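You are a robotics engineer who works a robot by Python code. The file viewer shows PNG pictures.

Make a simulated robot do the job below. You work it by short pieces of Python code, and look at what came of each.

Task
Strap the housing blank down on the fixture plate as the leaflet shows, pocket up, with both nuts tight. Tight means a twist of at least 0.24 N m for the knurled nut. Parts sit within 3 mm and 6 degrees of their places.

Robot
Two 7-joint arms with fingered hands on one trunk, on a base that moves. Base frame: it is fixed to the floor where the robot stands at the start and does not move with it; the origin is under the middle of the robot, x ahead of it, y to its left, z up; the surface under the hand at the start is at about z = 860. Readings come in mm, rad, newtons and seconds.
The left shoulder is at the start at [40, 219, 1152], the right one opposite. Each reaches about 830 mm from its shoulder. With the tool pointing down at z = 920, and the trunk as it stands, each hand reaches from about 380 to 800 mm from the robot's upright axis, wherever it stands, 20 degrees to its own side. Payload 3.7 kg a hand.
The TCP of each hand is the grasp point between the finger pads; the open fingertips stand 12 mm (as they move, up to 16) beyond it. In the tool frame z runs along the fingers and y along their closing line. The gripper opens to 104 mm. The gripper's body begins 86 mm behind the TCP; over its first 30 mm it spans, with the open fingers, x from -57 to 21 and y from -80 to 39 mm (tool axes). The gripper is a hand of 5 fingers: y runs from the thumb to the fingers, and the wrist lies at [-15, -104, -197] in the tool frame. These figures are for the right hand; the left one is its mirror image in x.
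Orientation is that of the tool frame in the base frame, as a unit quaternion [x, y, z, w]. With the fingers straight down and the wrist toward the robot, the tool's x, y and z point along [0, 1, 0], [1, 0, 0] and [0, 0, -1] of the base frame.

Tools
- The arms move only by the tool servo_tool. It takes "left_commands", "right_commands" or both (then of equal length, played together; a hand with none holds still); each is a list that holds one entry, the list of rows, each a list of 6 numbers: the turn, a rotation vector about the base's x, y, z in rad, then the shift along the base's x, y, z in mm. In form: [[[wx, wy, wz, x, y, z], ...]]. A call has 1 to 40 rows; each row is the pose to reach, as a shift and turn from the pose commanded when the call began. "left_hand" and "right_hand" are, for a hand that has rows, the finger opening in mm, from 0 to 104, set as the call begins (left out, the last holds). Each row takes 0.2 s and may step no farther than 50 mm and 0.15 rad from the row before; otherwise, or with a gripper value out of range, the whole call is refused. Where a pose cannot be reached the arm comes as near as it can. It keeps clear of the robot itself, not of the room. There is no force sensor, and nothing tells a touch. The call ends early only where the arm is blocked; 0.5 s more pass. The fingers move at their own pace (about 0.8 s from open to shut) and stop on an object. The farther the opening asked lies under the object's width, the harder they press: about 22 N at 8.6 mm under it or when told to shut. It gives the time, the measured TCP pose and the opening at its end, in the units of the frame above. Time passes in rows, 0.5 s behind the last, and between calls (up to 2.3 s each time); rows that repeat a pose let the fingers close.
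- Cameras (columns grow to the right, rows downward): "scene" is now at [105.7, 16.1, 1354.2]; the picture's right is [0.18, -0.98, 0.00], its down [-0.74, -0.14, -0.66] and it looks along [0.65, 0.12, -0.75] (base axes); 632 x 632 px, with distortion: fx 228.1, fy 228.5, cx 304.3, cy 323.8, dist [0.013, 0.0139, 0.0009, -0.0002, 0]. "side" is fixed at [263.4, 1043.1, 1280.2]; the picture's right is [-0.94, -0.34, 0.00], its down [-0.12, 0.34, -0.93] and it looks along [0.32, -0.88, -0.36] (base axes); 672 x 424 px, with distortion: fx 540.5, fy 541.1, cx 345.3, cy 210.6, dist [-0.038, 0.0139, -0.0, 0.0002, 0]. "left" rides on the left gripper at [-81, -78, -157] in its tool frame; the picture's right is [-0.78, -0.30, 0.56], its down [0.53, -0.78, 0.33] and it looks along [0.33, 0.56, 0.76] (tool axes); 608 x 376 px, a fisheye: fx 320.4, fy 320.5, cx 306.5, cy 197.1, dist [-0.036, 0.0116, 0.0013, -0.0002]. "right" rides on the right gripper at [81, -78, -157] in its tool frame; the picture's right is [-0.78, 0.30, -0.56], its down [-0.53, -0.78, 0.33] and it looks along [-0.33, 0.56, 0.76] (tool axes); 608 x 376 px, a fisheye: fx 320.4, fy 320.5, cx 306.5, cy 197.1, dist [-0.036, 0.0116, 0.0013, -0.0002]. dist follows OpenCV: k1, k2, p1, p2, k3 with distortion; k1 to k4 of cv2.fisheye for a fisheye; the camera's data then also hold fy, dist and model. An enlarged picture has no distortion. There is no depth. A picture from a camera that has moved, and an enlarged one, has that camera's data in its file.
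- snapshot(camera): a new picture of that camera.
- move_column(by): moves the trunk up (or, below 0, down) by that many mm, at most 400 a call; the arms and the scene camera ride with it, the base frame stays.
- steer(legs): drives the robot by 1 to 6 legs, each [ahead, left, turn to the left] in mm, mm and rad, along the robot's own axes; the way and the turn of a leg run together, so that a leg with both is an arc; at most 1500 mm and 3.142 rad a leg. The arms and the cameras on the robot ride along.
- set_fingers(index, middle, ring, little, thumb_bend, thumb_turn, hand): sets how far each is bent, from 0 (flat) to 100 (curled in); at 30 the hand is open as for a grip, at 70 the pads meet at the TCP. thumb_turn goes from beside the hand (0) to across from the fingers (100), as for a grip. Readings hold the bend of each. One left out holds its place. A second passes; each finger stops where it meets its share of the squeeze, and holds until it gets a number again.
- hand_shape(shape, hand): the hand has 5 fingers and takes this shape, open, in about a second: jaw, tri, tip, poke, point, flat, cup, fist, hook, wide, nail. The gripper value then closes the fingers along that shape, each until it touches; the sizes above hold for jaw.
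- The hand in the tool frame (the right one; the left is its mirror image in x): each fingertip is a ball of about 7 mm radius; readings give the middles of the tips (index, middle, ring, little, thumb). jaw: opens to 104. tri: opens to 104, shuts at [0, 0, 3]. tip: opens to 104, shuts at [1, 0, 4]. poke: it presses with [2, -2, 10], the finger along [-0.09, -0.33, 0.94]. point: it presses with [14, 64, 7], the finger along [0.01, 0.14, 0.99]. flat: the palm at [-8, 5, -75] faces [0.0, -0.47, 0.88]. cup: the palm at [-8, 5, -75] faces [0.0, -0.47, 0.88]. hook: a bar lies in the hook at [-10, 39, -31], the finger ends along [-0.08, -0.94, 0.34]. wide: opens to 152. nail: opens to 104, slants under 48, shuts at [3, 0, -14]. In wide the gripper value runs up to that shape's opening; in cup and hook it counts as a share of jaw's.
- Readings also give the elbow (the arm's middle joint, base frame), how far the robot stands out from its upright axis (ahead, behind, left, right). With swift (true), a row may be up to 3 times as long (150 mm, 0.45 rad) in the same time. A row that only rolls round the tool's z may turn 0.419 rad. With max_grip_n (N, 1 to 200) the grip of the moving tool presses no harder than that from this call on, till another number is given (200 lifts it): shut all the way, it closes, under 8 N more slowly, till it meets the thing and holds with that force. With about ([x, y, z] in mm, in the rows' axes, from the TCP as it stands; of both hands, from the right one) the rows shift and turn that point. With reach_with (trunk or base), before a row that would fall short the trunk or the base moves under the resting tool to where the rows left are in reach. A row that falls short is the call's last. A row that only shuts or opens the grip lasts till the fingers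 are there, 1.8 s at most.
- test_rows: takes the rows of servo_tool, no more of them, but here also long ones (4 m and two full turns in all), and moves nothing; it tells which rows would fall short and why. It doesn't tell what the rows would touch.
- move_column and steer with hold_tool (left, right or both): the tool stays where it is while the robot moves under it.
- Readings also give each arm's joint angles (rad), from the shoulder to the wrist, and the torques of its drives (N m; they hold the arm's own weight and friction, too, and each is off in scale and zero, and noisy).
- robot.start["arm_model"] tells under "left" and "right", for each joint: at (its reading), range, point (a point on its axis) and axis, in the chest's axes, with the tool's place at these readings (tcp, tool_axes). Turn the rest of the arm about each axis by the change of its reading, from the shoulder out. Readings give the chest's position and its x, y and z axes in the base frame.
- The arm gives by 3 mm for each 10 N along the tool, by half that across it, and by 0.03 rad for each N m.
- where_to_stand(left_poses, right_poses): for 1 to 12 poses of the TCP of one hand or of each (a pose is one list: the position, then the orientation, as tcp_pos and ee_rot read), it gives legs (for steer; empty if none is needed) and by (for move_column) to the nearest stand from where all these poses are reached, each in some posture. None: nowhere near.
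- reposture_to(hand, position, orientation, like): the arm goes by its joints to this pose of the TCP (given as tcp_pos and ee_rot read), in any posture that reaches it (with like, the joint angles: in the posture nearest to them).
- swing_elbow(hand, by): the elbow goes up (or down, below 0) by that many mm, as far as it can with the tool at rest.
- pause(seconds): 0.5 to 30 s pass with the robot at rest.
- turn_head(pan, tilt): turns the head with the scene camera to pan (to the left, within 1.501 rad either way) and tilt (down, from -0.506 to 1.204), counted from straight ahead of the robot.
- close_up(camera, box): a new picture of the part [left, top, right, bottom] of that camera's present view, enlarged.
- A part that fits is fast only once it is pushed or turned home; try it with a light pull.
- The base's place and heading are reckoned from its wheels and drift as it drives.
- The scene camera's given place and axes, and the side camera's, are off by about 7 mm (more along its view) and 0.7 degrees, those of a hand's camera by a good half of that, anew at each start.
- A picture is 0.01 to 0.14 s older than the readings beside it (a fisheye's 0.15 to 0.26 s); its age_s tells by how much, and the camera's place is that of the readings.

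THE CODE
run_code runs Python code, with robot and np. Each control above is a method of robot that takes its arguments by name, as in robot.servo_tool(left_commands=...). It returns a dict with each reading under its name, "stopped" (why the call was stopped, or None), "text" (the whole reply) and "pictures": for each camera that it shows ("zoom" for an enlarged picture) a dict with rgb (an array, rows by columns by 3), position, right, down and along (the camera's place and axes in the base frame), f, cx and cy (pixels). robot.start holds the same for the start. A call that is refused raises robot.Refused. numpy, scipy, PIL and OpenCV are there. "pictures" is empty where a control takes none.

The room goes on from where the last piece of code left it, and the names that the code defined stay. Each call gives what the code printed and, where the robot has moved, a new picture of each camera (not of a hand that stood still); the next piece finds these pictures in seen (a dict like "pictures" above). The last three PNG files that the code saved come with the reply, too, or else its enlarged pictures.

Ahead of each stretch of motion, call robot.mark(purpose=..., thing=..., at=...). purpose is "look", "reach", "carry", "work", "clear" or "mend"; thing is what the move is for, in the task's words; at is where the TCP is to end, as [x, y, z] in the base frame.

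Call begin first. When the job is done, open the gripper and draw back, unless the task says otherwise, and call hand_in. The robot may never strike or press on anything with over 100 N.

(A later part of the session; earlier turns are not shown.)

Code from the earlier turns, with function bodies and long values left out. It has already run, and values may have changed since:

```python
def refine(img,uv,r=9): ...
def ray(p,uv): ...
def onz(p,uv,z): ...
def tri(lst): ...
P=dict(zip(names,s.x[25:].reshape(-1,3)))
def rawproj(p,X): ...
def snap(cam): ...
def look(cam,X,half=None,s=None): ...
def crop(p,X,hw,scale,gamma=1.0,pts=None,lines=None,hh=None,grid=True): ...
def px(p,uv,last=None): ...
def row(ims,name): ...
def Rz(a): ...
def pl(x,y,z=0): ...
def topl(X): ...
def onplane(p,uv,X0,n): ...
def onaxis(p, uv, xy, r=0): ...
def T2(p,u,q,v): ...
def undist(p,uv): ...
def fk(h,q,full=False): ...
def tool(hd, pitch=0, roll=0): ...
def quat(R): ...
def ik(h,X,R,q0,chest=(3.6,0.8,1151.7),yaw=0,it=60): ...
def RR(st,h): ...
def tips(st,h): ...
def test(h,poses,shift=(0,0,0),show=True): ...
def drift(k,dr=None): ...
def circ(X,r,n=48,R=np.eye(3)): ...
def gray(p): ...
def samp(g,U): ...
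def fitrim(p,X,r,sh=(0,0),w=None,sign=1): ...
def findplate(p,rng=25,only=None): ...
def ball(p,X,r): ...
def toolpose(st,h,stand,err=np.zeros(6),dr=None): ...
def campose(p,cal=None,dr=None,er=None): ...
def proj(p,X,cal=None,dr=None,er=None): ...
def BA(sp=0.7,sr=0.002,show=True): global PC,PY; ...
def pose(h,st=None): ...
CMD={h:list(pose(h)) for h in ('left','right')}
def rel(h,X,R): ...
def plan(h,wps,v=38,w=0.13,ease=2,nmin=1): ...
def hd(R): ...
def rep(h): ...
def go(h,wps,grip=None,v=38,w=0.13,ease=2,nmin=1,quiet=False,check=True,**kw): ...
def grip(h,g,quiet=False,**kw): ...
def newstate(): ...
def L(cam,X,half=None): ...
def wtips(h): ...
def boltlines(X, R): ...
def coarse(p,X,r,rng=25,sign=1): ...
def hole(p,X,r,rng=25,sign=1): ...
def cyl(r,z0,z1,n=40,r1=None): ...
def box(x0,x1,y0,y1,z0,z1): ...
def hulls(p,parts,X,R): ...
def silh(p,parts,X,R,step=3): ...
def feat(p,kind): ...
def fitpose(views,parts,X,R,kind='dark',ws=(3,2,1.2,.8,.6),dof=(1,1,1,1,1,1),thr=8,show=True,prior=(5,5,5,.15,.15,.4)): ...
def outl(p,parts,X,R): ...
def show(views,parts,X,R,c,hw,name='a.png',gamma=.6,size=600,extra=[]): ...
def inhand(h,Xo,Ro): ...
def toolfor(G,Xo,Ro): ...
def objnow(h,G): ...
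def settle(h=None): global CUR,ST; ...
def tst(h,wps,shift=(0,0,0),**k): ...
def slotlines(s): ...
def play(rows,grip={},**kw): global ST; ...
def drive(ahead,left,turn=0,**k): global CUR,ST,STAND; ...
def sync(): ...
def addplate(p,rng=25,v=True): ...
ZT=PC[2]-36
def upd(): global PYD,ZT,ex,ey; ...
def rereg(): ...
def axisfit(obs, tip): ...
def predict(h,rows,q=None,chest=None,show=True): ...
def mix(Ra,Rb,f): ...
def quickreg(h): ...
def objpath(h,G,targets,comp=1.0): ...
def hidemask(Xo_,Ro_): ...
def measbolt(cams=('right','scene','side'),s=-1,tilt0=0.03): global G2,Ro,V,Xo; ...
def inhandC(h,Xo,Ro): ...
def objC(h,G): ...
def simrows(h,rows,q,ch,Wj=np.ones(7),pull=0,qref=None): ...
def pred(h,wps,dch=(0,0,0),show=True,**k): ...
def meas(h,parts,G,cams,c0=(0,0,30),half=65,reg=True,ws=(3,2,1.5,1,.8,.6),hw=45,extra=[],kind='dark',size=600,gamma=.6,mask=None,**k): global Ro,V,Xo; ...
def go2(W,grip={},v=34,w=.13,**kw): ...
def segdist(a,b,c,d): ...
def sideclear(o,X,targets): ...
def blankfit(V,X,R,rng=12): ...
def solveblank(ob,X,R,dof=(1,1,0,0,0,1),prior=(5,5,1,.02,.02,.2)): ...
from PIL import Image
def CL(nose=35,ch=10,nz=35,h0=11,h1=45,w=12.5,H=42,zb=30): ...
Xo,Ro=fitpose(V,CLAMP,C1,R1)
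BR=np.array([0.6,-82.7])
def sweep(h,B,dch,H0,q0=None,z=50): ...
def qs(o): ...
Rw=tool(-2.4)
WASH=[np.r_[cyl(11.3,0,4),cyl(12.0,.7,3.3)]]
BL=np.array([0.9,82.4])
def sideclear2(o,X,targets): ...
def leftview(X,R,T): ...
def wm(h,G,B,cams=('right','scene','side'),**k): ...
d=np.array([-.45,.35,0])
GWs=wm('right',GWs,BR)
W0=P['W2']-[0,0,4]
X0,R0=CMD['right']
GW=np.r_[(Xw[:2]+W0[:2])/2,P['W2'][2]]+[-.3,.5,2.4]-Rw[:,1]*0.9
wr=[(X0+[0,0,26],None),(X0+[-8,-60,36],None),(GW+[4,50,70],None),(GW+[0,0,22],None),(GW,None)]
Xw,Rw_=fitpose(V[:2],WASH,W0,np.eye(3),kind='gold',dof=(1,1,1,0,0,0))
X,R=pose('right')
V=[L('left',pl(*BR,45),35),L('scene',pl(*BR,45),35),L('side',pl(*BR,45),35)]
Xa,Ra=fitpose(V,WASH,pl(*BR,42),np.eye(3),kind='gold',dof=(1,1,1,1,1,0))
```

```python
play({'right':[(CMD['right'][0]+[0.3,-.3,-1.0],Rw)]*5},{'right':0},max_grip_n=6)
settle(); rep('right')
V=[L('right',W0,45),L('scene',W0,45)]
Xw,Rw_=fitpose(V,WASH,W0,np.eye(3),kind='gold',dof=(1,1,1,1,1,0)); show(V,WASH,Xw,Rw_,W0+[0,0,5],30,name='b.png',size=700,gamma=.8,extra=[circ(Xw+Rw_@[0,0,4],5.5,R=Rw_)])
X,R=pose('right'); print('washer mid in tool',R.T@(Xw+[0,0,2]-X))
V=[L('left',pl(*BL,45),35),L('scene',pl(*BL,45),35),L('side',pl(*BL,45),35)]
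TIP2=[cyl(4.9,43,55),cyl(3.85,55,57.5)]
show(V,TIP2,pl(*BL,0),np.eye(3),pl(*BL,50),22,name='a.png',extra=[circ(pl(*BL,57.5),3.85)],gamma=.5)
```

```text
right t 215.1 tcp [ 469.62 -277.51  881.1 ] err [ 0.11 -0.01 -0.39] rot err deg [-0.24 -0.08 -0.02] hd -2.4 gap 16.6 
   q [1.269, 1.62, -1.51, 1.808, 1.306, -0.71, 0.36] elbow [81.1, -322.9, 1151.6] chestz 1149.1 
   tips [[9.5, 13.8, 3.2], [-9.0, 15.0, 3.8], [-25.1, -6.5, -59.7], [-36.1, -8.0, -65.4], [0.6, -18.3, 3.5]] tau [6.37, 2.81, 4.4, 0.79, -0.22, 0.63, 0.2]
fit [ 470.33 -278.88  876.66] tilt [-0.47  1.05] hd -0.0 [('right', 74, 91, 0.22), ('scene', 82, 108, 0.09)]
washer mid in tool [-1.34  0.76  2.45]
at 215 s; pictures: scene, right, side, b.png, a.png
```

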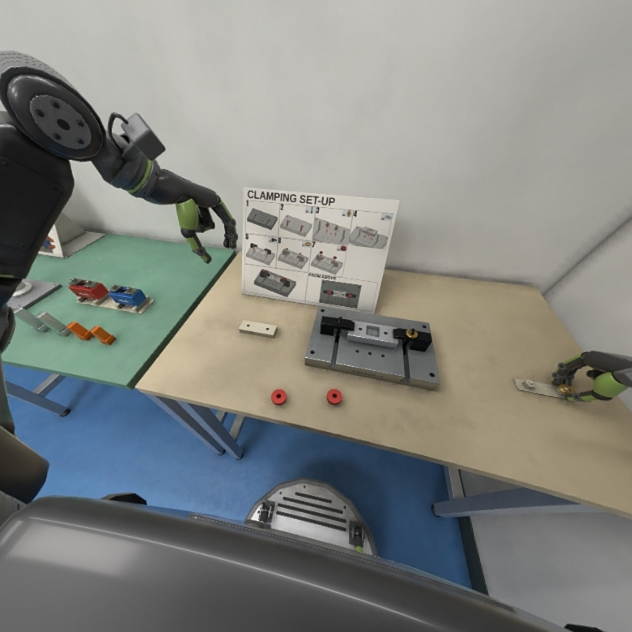

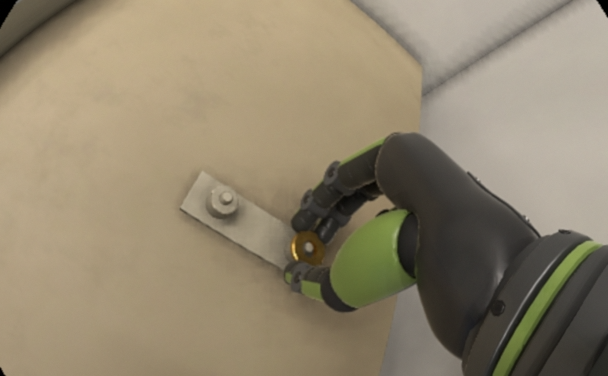

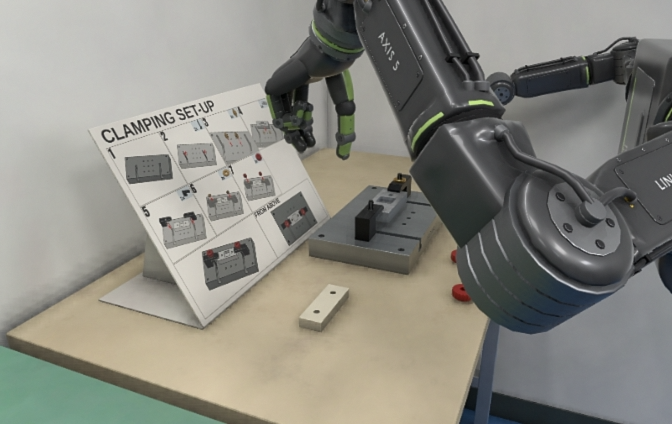

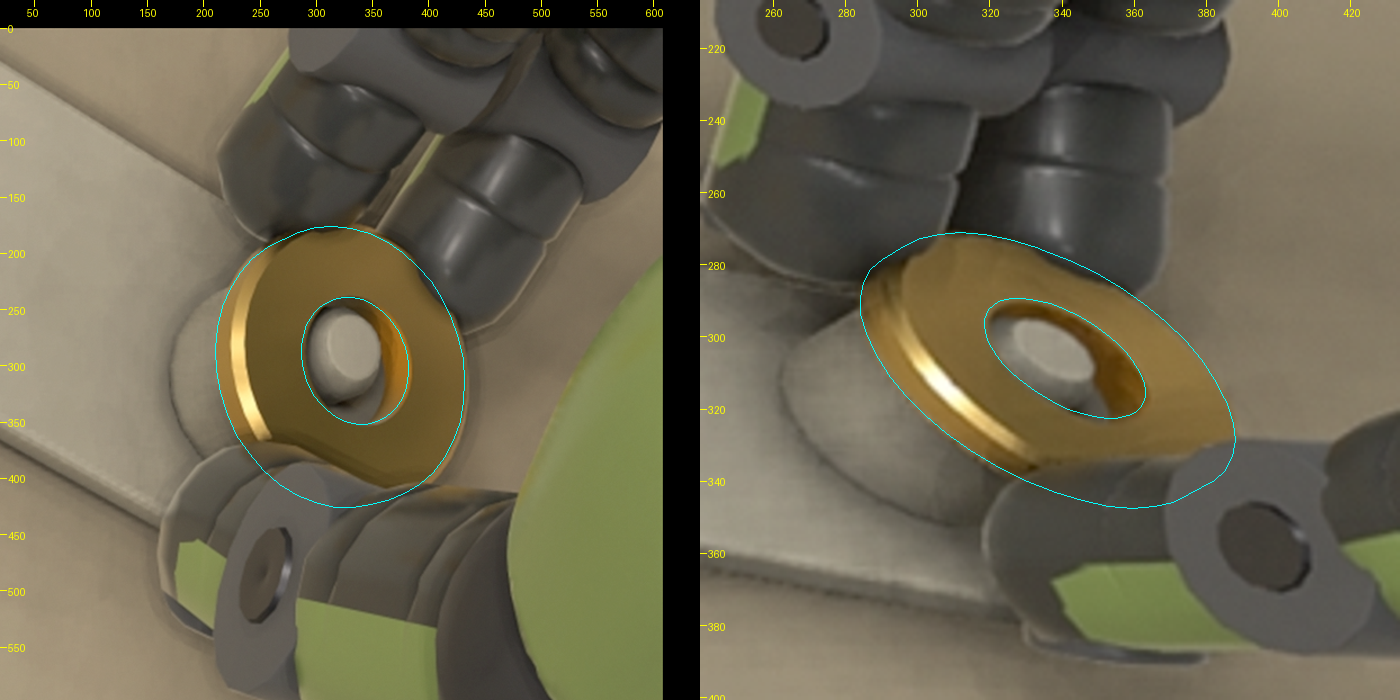

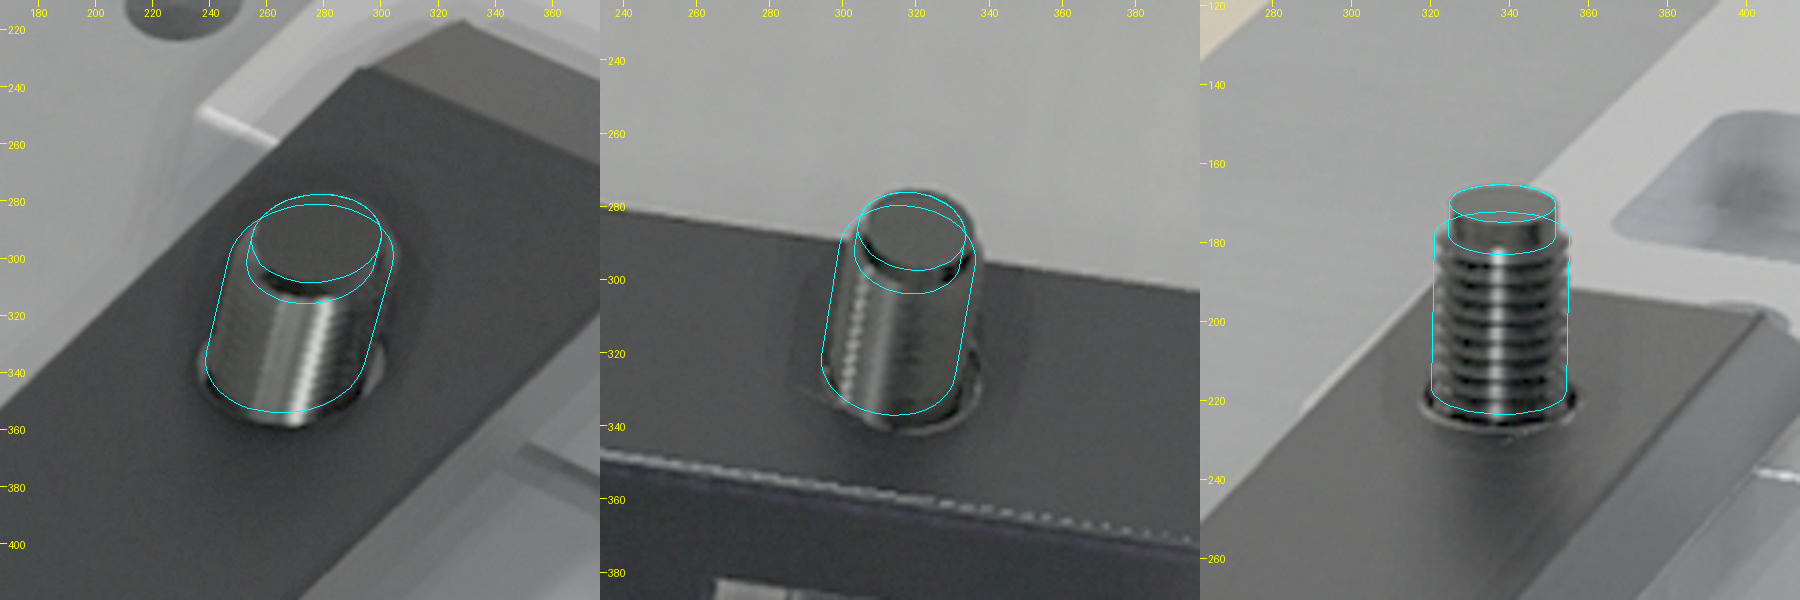

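```python
BL=np.array([0.85,82.2])
GWs=inhandC('right',Xw,Rw_); print(GWs[0])
X0=CMD['right'][0]; Xt=pl(*BL,62)-Rw@GWs[0]
wr=[(X0+[0,0,28],None),(X0+[8,70,85],None),((500,30,992),None),(Xt+[-2,-35,24],None),(Xt+[0,0,10],None),(Xt,None)]
o=pred('right',wr); print(qs(o))
robot.mark(purpose='carry',thing='second washer',at=(pl(*BL,46)-Rw@GWs[0]).tolist())
go('right',wr); settle(); quickreg('left')
GWs=wm('right',GWs,BL,cams=('right','left','side'))
```

```text
[-1.35  0.88  4.83]
 elbow min y -324, max y -86, min z 1129 at [ 381.  -86. 1129.] end q [ 1.5   0.32 -1.46  1.84  0.88 -1.65  1.5 ] end elbow [ 381.  -86. 1129.] max e 0.3
(array([ 1.29,  0.32, -1.49,  1.81,  0.88, -1.67,  0.33]), array([ 1.53,  1.63, -1.32,  2.18,  1.36, -0.75,  1.5 ]))
right t 219.7 tcp [519.77 213.5  962.7 ] err [-1.13 -0.71 -0.26] rot err deg [-0.24 -0.08 -0.02] hd -2.4 gap 15.3 
   q [1.562, 0.333, -1.518, 1.866, 0.927, -1.614, 1.545] elbow [380.7, -87.7, 1148.3] chestz 1149.3 
   tips [[9.1, 14.1, 4.0], [-8.4, 15.4, 4.4], [-25.1, -4.3, -67.0], [-36.0, -6.2, -71.0], [0.6, -18.3, 3.5]] tau [13.45, 0.21, 4.53, 0.73, -1.16, -0.12, 0.14]
 reg left 7 [0.31 0.57 0.01] [ 0.03 -0.02  0.06] rms 0.4
 reg scene 7 [-0.12  0.15 -0.04] [0.01 0.01 0.01] rms 0.1
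 reg right 5 [-0.23  2.   -0.08] [ 0.07 -0.   -0.04] rms 0.8
 reg scene 7 [-0.12  0.15 -0.04] [0.01 0.01 0.01] rms 0.1
fit [520.64 212.63 957.67] tilt [-1.51 -0.74] hd 0.0 [('right', 67, 91, 0.28), ('left', 81, 102, 0.22), ('side', 54, 74, 0.12)]
in plate [-0.21 81.96 61.55] slip [-0.24 -1.06  0.45] [-0.96  1.83 -0.05]
at 220 s; pictures: scene, right, side, a.png
```

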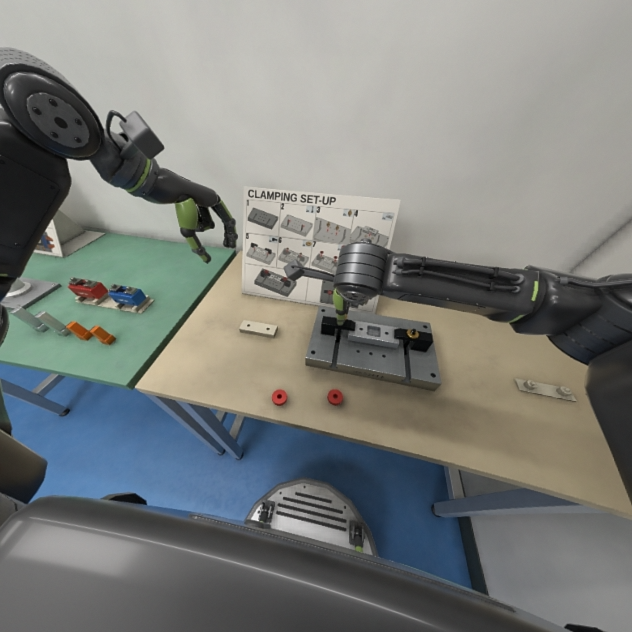

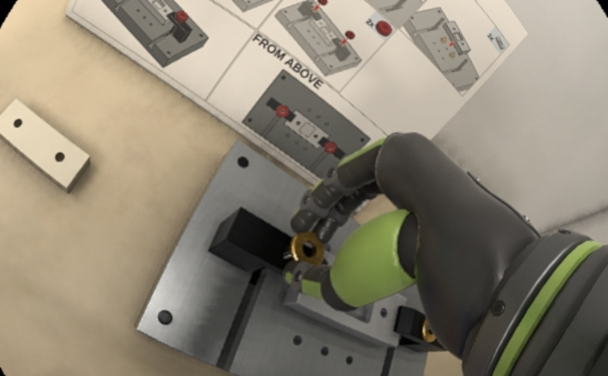

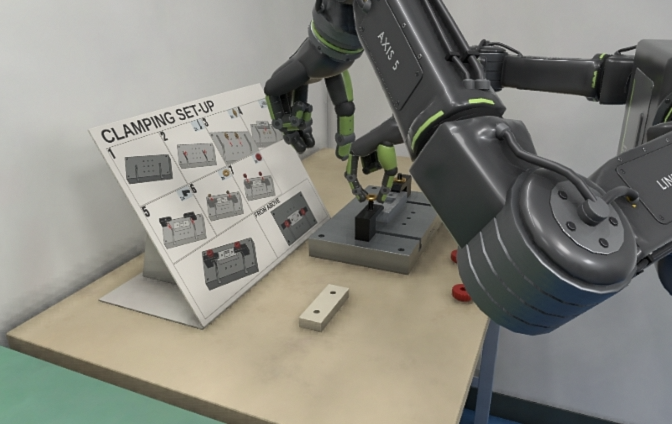

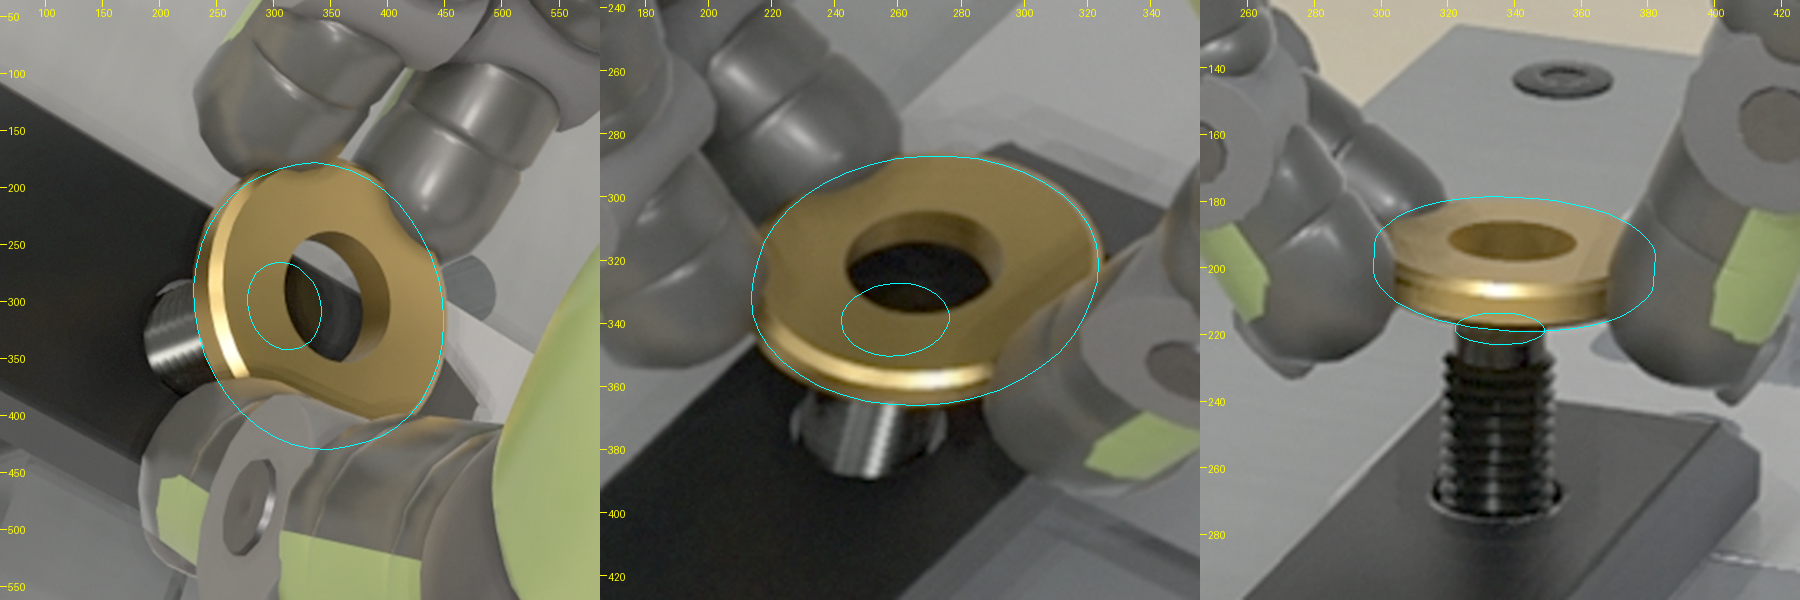

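```python
X0,R0=CMD['right']; d=np.array([.8,.15,0])
play({'right':[(X0+d+[0,0,z],R0) for z in (-1.5,-3.5,-5.5,-7.5,-10,-12.5)]}); settle(); quickreg('left')
GWs=wm('right',GWs,BL,cams=('right','left','side'))
```

```text
reg left 5 [0.33 0.56 0.12] [ 0.05 -0.02  0.02] rms 0.3
 reg scene 7 [-0.11  0.15 -0.04] [0.01 0.01 0.01] rms 0.1
 reg right 5 [-0.98 -0.04 -1.62] [0.03 0.02 0.04] rms 0.7
 reg scene 7 [-0.11  0.15 -0.04] [0.01 0.01 0.01] rms 0.1
fit [521.07 213.31 945.28] tilt [2.77 4.3 ] hd -0.1 [('right', 65, 91, 0.17), ('left', 92, 103, 0.18), ('side', 40, 76, 0.15)]
in plate [ 0.19 82.67 49.15] slip [ 0.52 -0.4  -0.1 ] [ 4.07 -5.22  0.07]
at 222 s; pictures: scene, right, side, a.png
```

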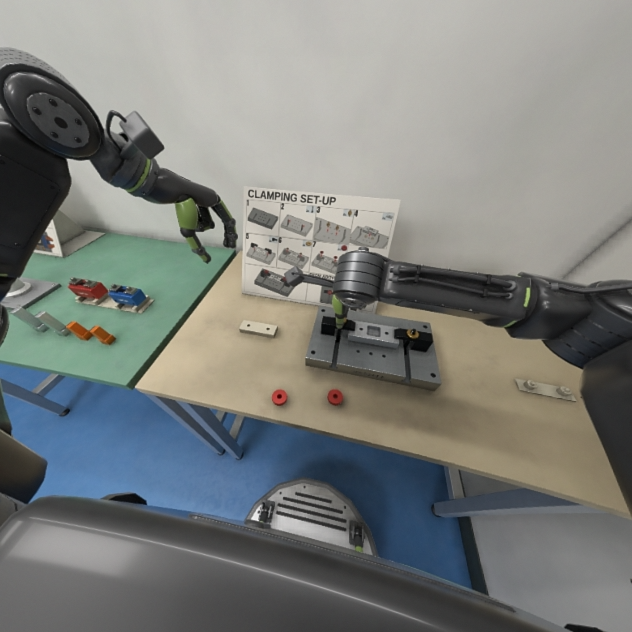

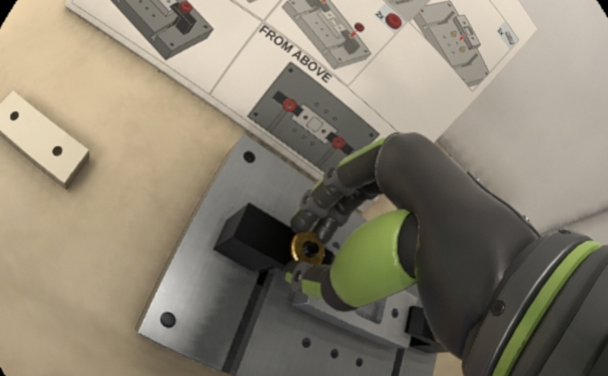

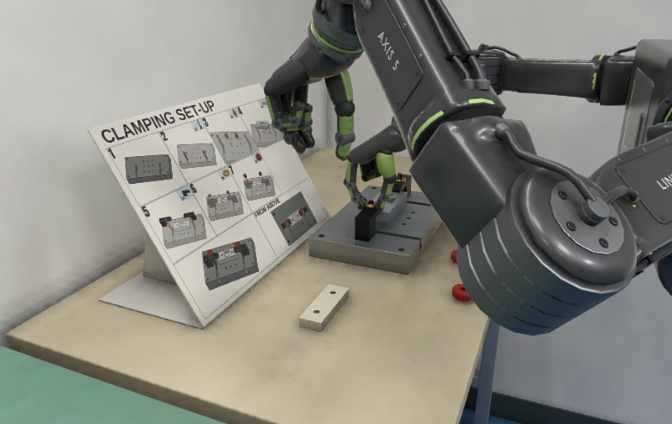

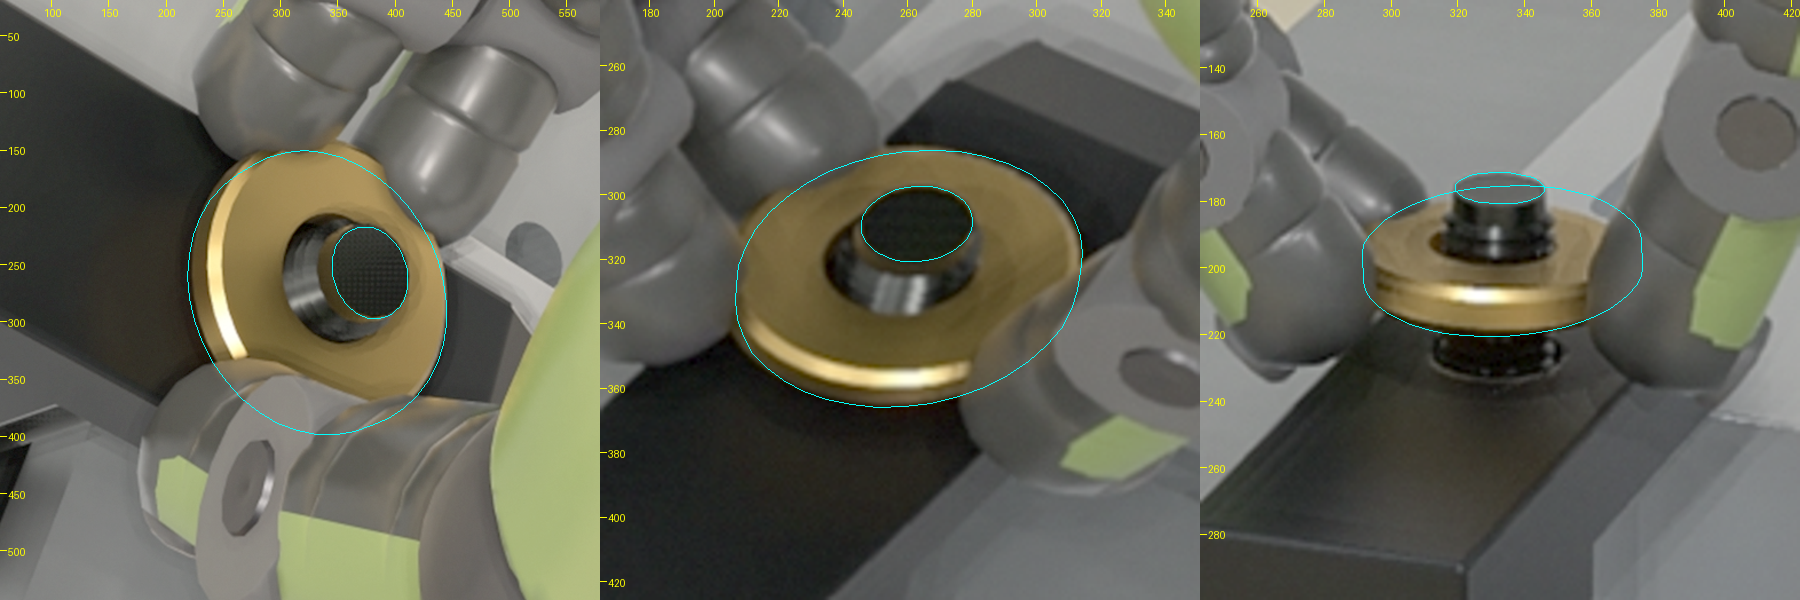

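```python
NUT=[np.r_[cyl(16.2,3.5,15),cyl(17,4.3,14.2)],cyl(11,0,3.6)]
NP={}
ims=[]
for n in ('n1','n2'):
    N0=np.r_[P[n][:2],ZT]
    V=[L('left',N0+[0,0,8],35),L('scene',N0+[0,0,8],35),L('right',N0+[0,0,8],35)] if 0 else [L('left',N0+[0,0,8],35),L('scene',N0+[0,0,8],35)]
    Xn,Rn=fitpose(V,NUT,N0,np.eye(3),kind='red',dof=(1,1,1,0,0,0)); NP[n]=Xn
    for p in V:
        o,Rc=campose(p); h=int(28*p['f']/((Xn-o)@Rc[:,2])); ims.append(crop(p,Xn+[0,0,8],h,440/2/h,.8,lines=outl(p,NUT,Xn,Rn)+[circ(Xn+[0,0,15],5.3)]))
row(ims,'a.png')
z=robot.close_up(camera='left',box=[310,20,450,160])['pictures']['zoom']['rgb']
z2=robot.close_up(camera='scene',box=[285,240,365,320])['pictures']['zoom']['rgb']
row([Image.fromarray(z),Image.fromarray(z2)],'b.png')
X0=CMD['right'][0]
for n in ('n1','n2'):
  for H in (45,70,100):
    Gn=NP[n]+[0,0,15]
    w=[(X0+[0,0,30],None),(Gn+[50,0,100],tool(H*.7)),(Gn+[0,0,40],tool(H)),(Gn,None)]
    print(n,H); o=pred('right',w); tst('right',w)
```

```text
fit [362.05 204.61 859.04] tilt [0. 0.] hd 0.0 [('left', 153, 183, 0.31), ('scene', 129, 144, 0.3)]
fit [339.55 324.39 858.9 ] tilt [0. 0.] hd 0.0 [('left', 149, 178, 0.29), ('scene', 122, 144, 0.28)]
n1 45
 elbow min y -171, max y -87, min z 1082 at [ 337. -171. 1082.] end q [ 1.32  0.62 -1.66  2.37  0.7  -1.21  1.09] end elbow [ 337. -171. 1082.] max e 0.3
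11 every row is in reach
n1 70
 elbow min y -192, max y -87, min z 1085 at [ 323. -191. 1085.] end q [ 1.32  0.7  -1.61  2.26  1.03 -0.94  0.44] end elbow [ 323. -191. 1085.] max e 0.3
14 every row is in reach
n1 100
 elbow min y -188, max y -87, min z 1080 at [ 329. -181. 1080.] end q [ 1.3   0.66 -1.53  2.07  1.56 -0.96 -0.42] end elbow [ 329. -181. 1080.] max e 0.3
18 every row is in reach
n2 45
 elbow min y -88, max y -24, min z 1090 at [ 386.  -32. 1090.] end q [ 1.39  0.15 -1.72  2.15  0.7  -1.33  1.33] end elbow [ 386.  -32. 1090.] max e 0.3
12 every row is in reach
n2 70
 elbow min y -94, max y -51, min z 1083 at [ 379.  -66. 1083.] end q [ 1.36  0.26 -1.66  2.1   0.9  -1.04  0.75] end elbow [ 379.  -66. 1083.] max e 0.3
14 every row is in reach
n2 100
 elbow min y -101, max y -69, min z 1076 at [ 377.  -69. 1076.] end q [ 1.33  0.27 -1.59  1.92  1.4  -0.93 -0.12] end elbow [ 377.  -69. 1076.] max e 0.2
18 every row is in reach
at 222 s; pictures: scene, side, a.png, b.png
```

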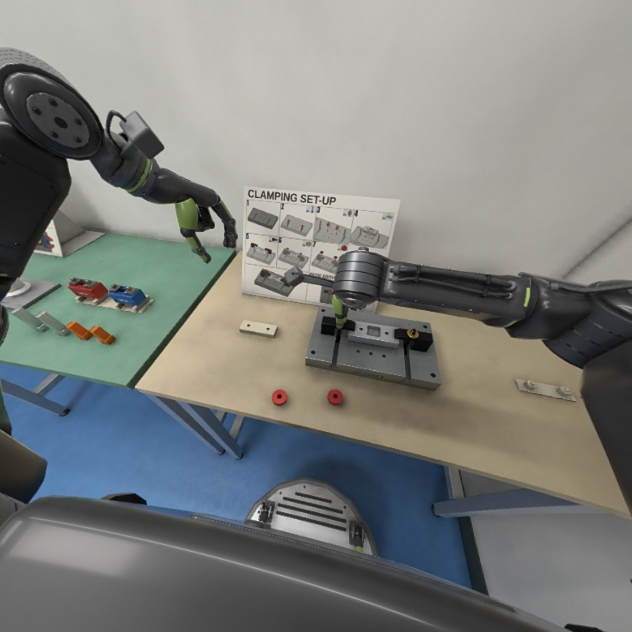

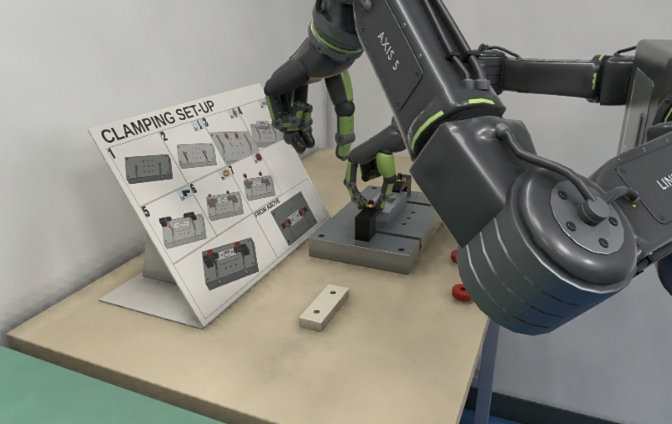

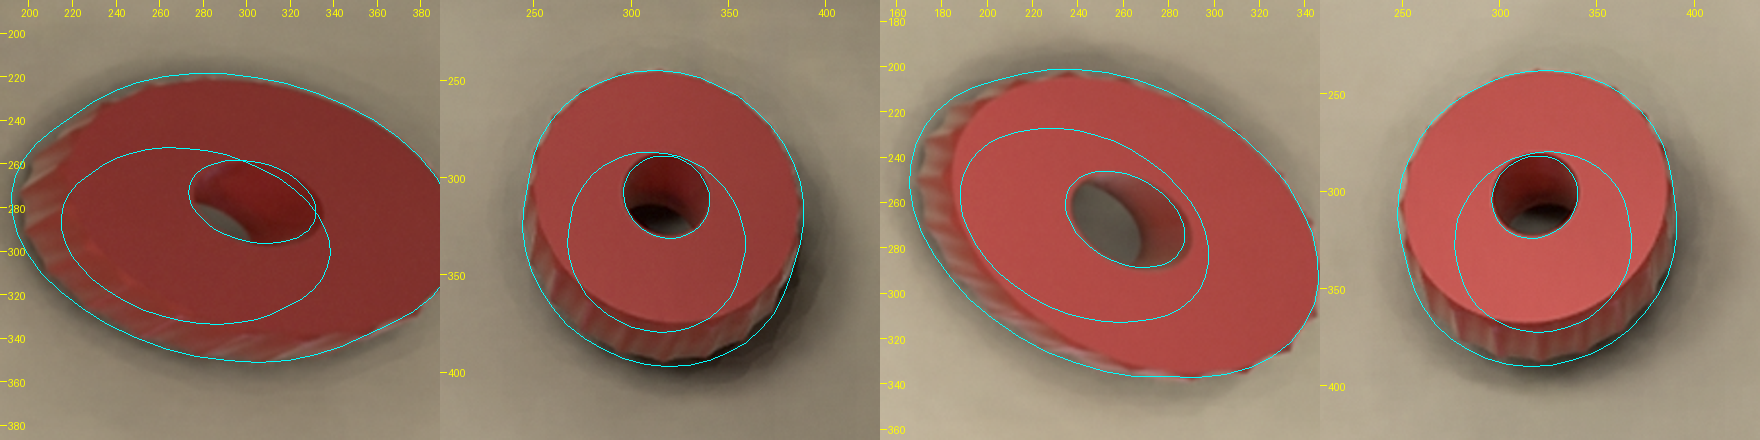

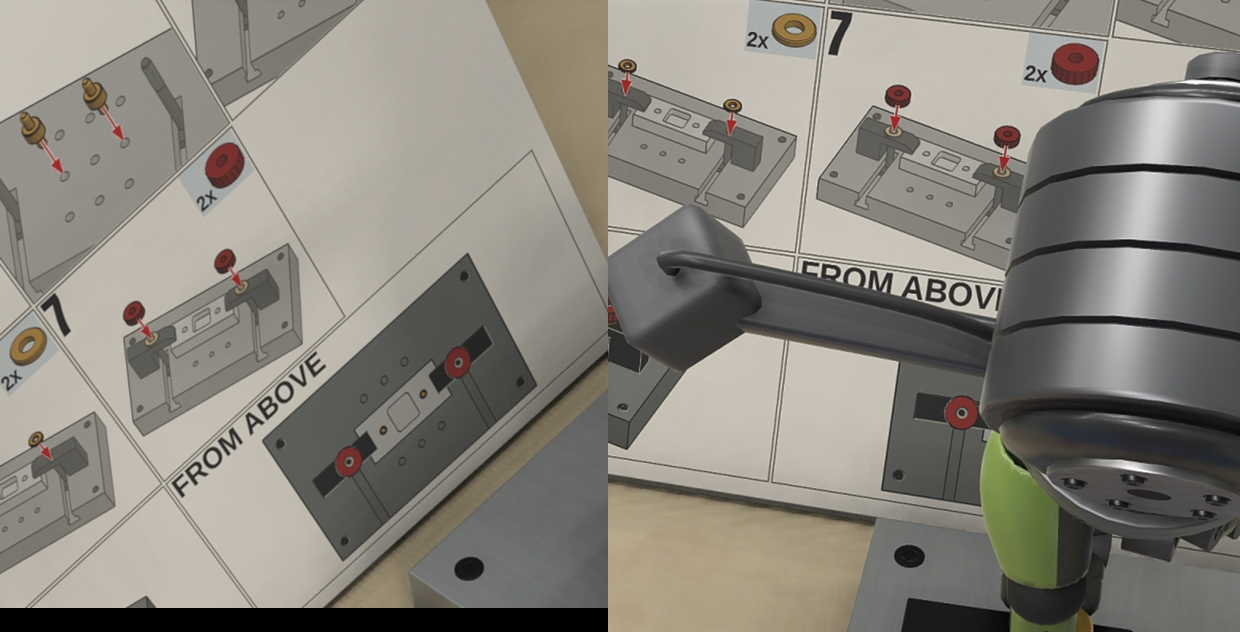

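```python
X0,R0=CMD['right']
robot.mark(purpose='clear',thing='second washer',at=(X0+[0,0,30]).tolist())
play({'right':[(X0+[0,0,-2.5],R0)]*2},{'right':50})
N2=np.r_[NP['n2'][:2],ZT]; Rn=tool(75); Gn=N2+[0,0,15.2]-Rn[:,1]*0.8
robot.mark(purpose='reach',thing='knurled nut',at=Gn.tolist())
wr=[(X0+[0,0,28],None),((440,275,985),tool(35)),(Gn+[8,-4,50],tool(70)),(Gn+[0,0,20],Rn),(Gn,None)]
go('right',wr); settle()
V=[L('right',N2+[0,0,8],45),L('scene',N2+[0,0,8],45),L('left',N2+[0,0,8],45)]
Xn,_=fitpose(V,NUT,N2,np.eye(3),kind='red',dof=(1,1,1,0,0,0)); show(V,NUT,Xn,np.eye(3),N2+[0,0,10],42,name='b.png',gamma=.8)
X,R=pose('right'); print('nut top in tool',R.T@(Xn+[0,0,15]-X),R.T@(N2+[0,0,15]-X))
V=[L('left',pl(*BL,45),35),L('scene',pl(*BL,45),35),L('side',pl(*BL,45),35)]
show(V,WASH+TIP2[:0],pl(*BL,42),np.eye(3),pl(*BL,48),25,name='a.png',extra=[circ(pl(*BL,57.5),3.85)])
```

```text
right t 226.4 tcp [341.75 322.78 875.  ] err [ 2.4  -0.84 -0.33] rot err deg [-0.23  0.03 -0.17] hd 74.8 gap 49.7 
   q [1.367, 0.276, -1.649, 2.087, 0.97, -1.005, 0.627] elbow [376.6, -66.4, 1082.6] chestz 1148.8 
   tips [[9.1, 32.0, 4.3], [-9.7, 32.6, 4.0], [-24.7, -6.9, -56.4], [-36.2, -7.7, -62.1], [-0.1, -33.0, 3.0]] tau [11.56, -0.81, 4.11, 2.47, -0.69, 0.45, 0.23]
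fit [339.82 323.51 862.29] tilt [0. 0.] hd 0.0 [('right', 84, 142, 0.28), ('scene', 77, 144, 0.22), ('left', 12, 178, 0.22)]
nut top in tool [ 1.78 -0.05 -2.09] [2.27 0.74 0.07]
at 227 s; pictures: scene, right, side, b.png, a.png
```

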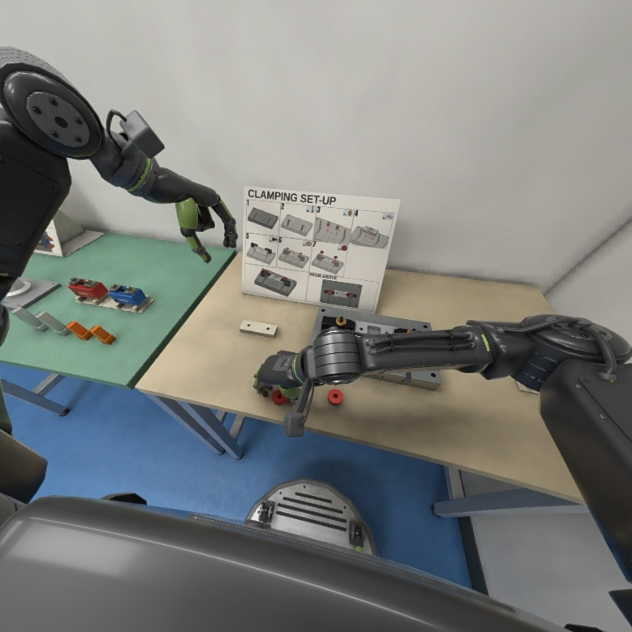

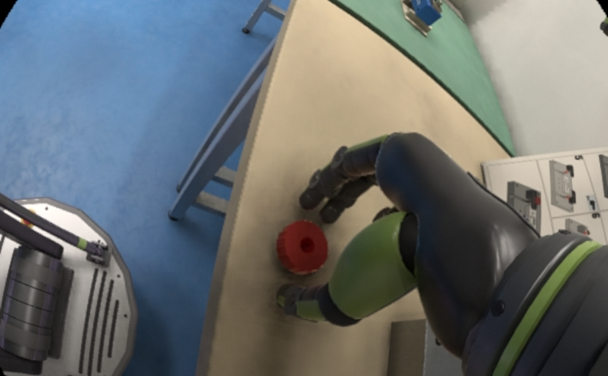

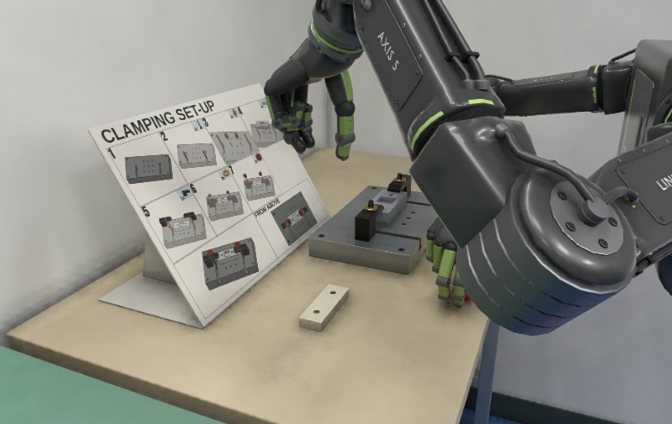

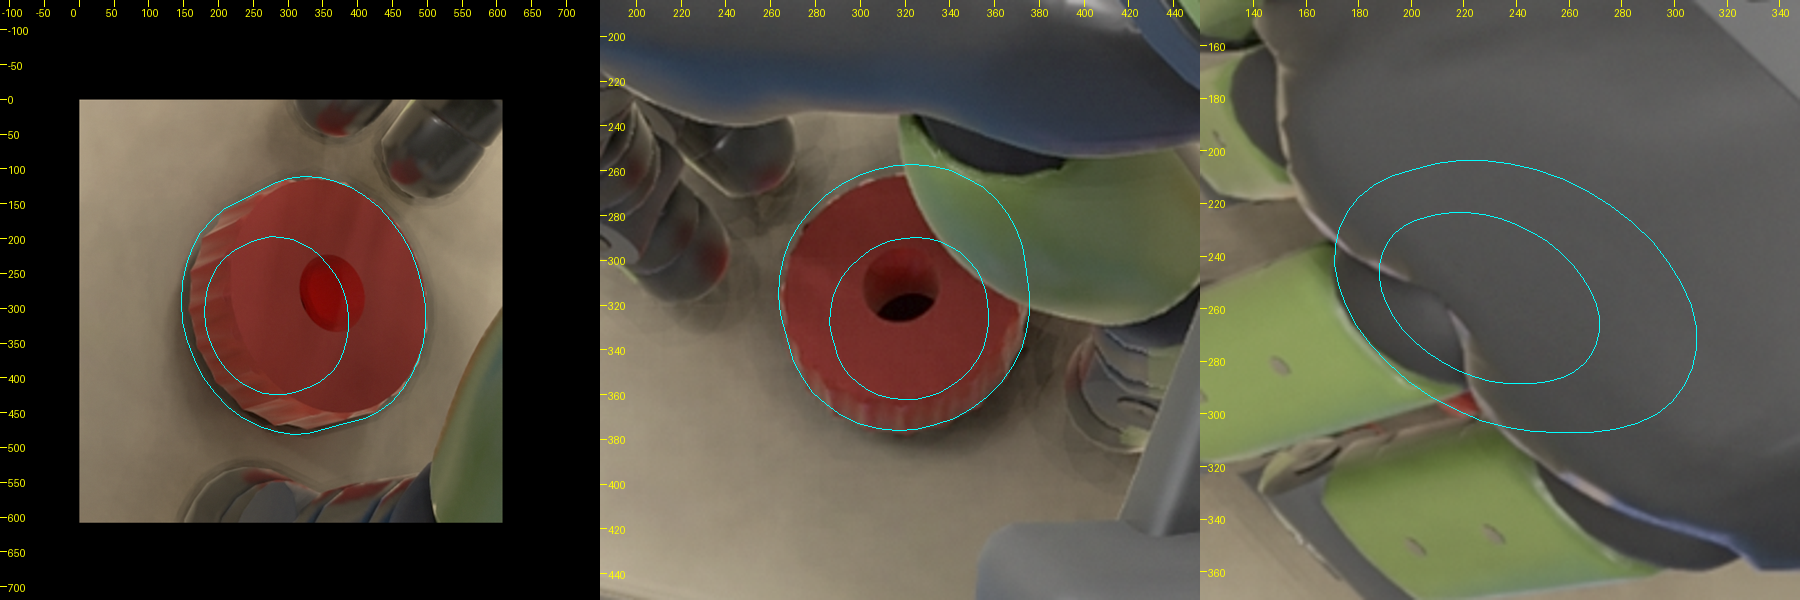

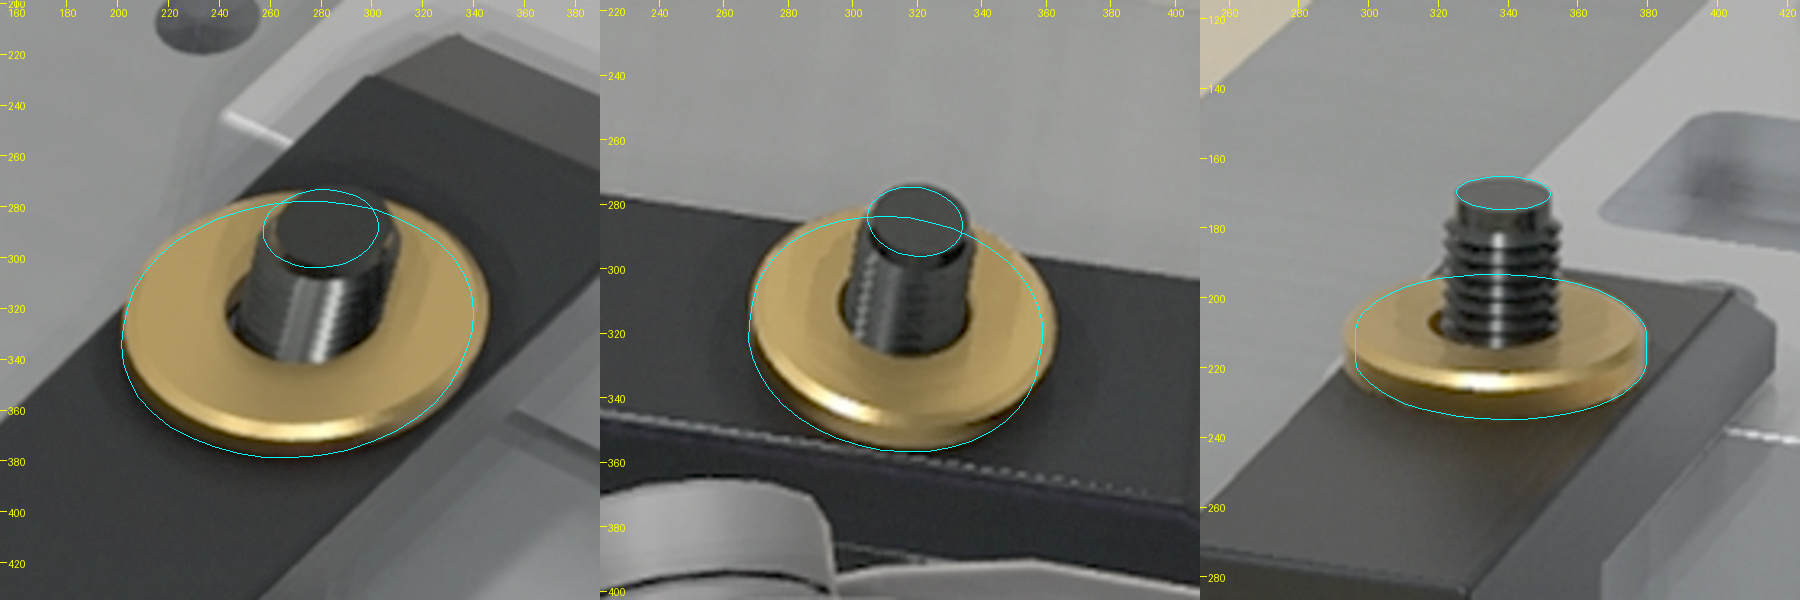

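```python
play({'right':[(CMD['right'][0]+Rn[:,0]*1.4,Rn)]*4},{'right':0},max_grip_n=8)
settle(); rep('right')
V=[L('right',N2+[0,0,8],45),L('scene',N2+[0,0,8],45)]
Xn,Rn_=fitpose(V,NUT,N2,np.eye(3),kind='red',dof=(1,1,0,0,0,0)); show(V,NUT,Xn,Rn_,N2+[0,0,10],34,name='b.png',gamma=.8,size=800,extra=[circ(Xn+[0,0,15],5.3),circ(Xn+[0,0,15],16.5)])
X,R=pose('right'); print('nut top in tool',R.T@(Xn+[0,0,15]-X)); GN=inhandC('right',Xn,np.eye(3)); print(GN[0])
```

```text
right t 228.7 tcp [339.85 323.98 875.  ] err [ 1.86 -0.   -0.33] rot err deg [-0.21  0.14 -0.28] hd 74.7 gap 26.4 
   q [1.365, 0.272, -1.649, 2.089, 0.967, -1.009, 0.632] elbow [381.8, -67.6, 1080.4] chestz 1147.1 
   tips [[9.1, 19.1, 3.8], [-8.9, 19.2, 3.6], [-23.6, -7.1, -60.7], [-36.1, -6.7, -65.6], [0.1, -21.9, 2.0]] tau [12.14, -0.08, 4.1, 2.11, -0.49, 0.5, 0.21]
fit [340.35 324.19 860.13] tilt [0. 0.] hd 0.0 [('right', 85, 142, 0.31), ('scene', 83, 144, 0.2)]
nut top in tool [-0.42  0.33 -0.13]
[-2.22  0.81 15.2 ]
at 229 s; pictures: scene, right, side, b.png
```

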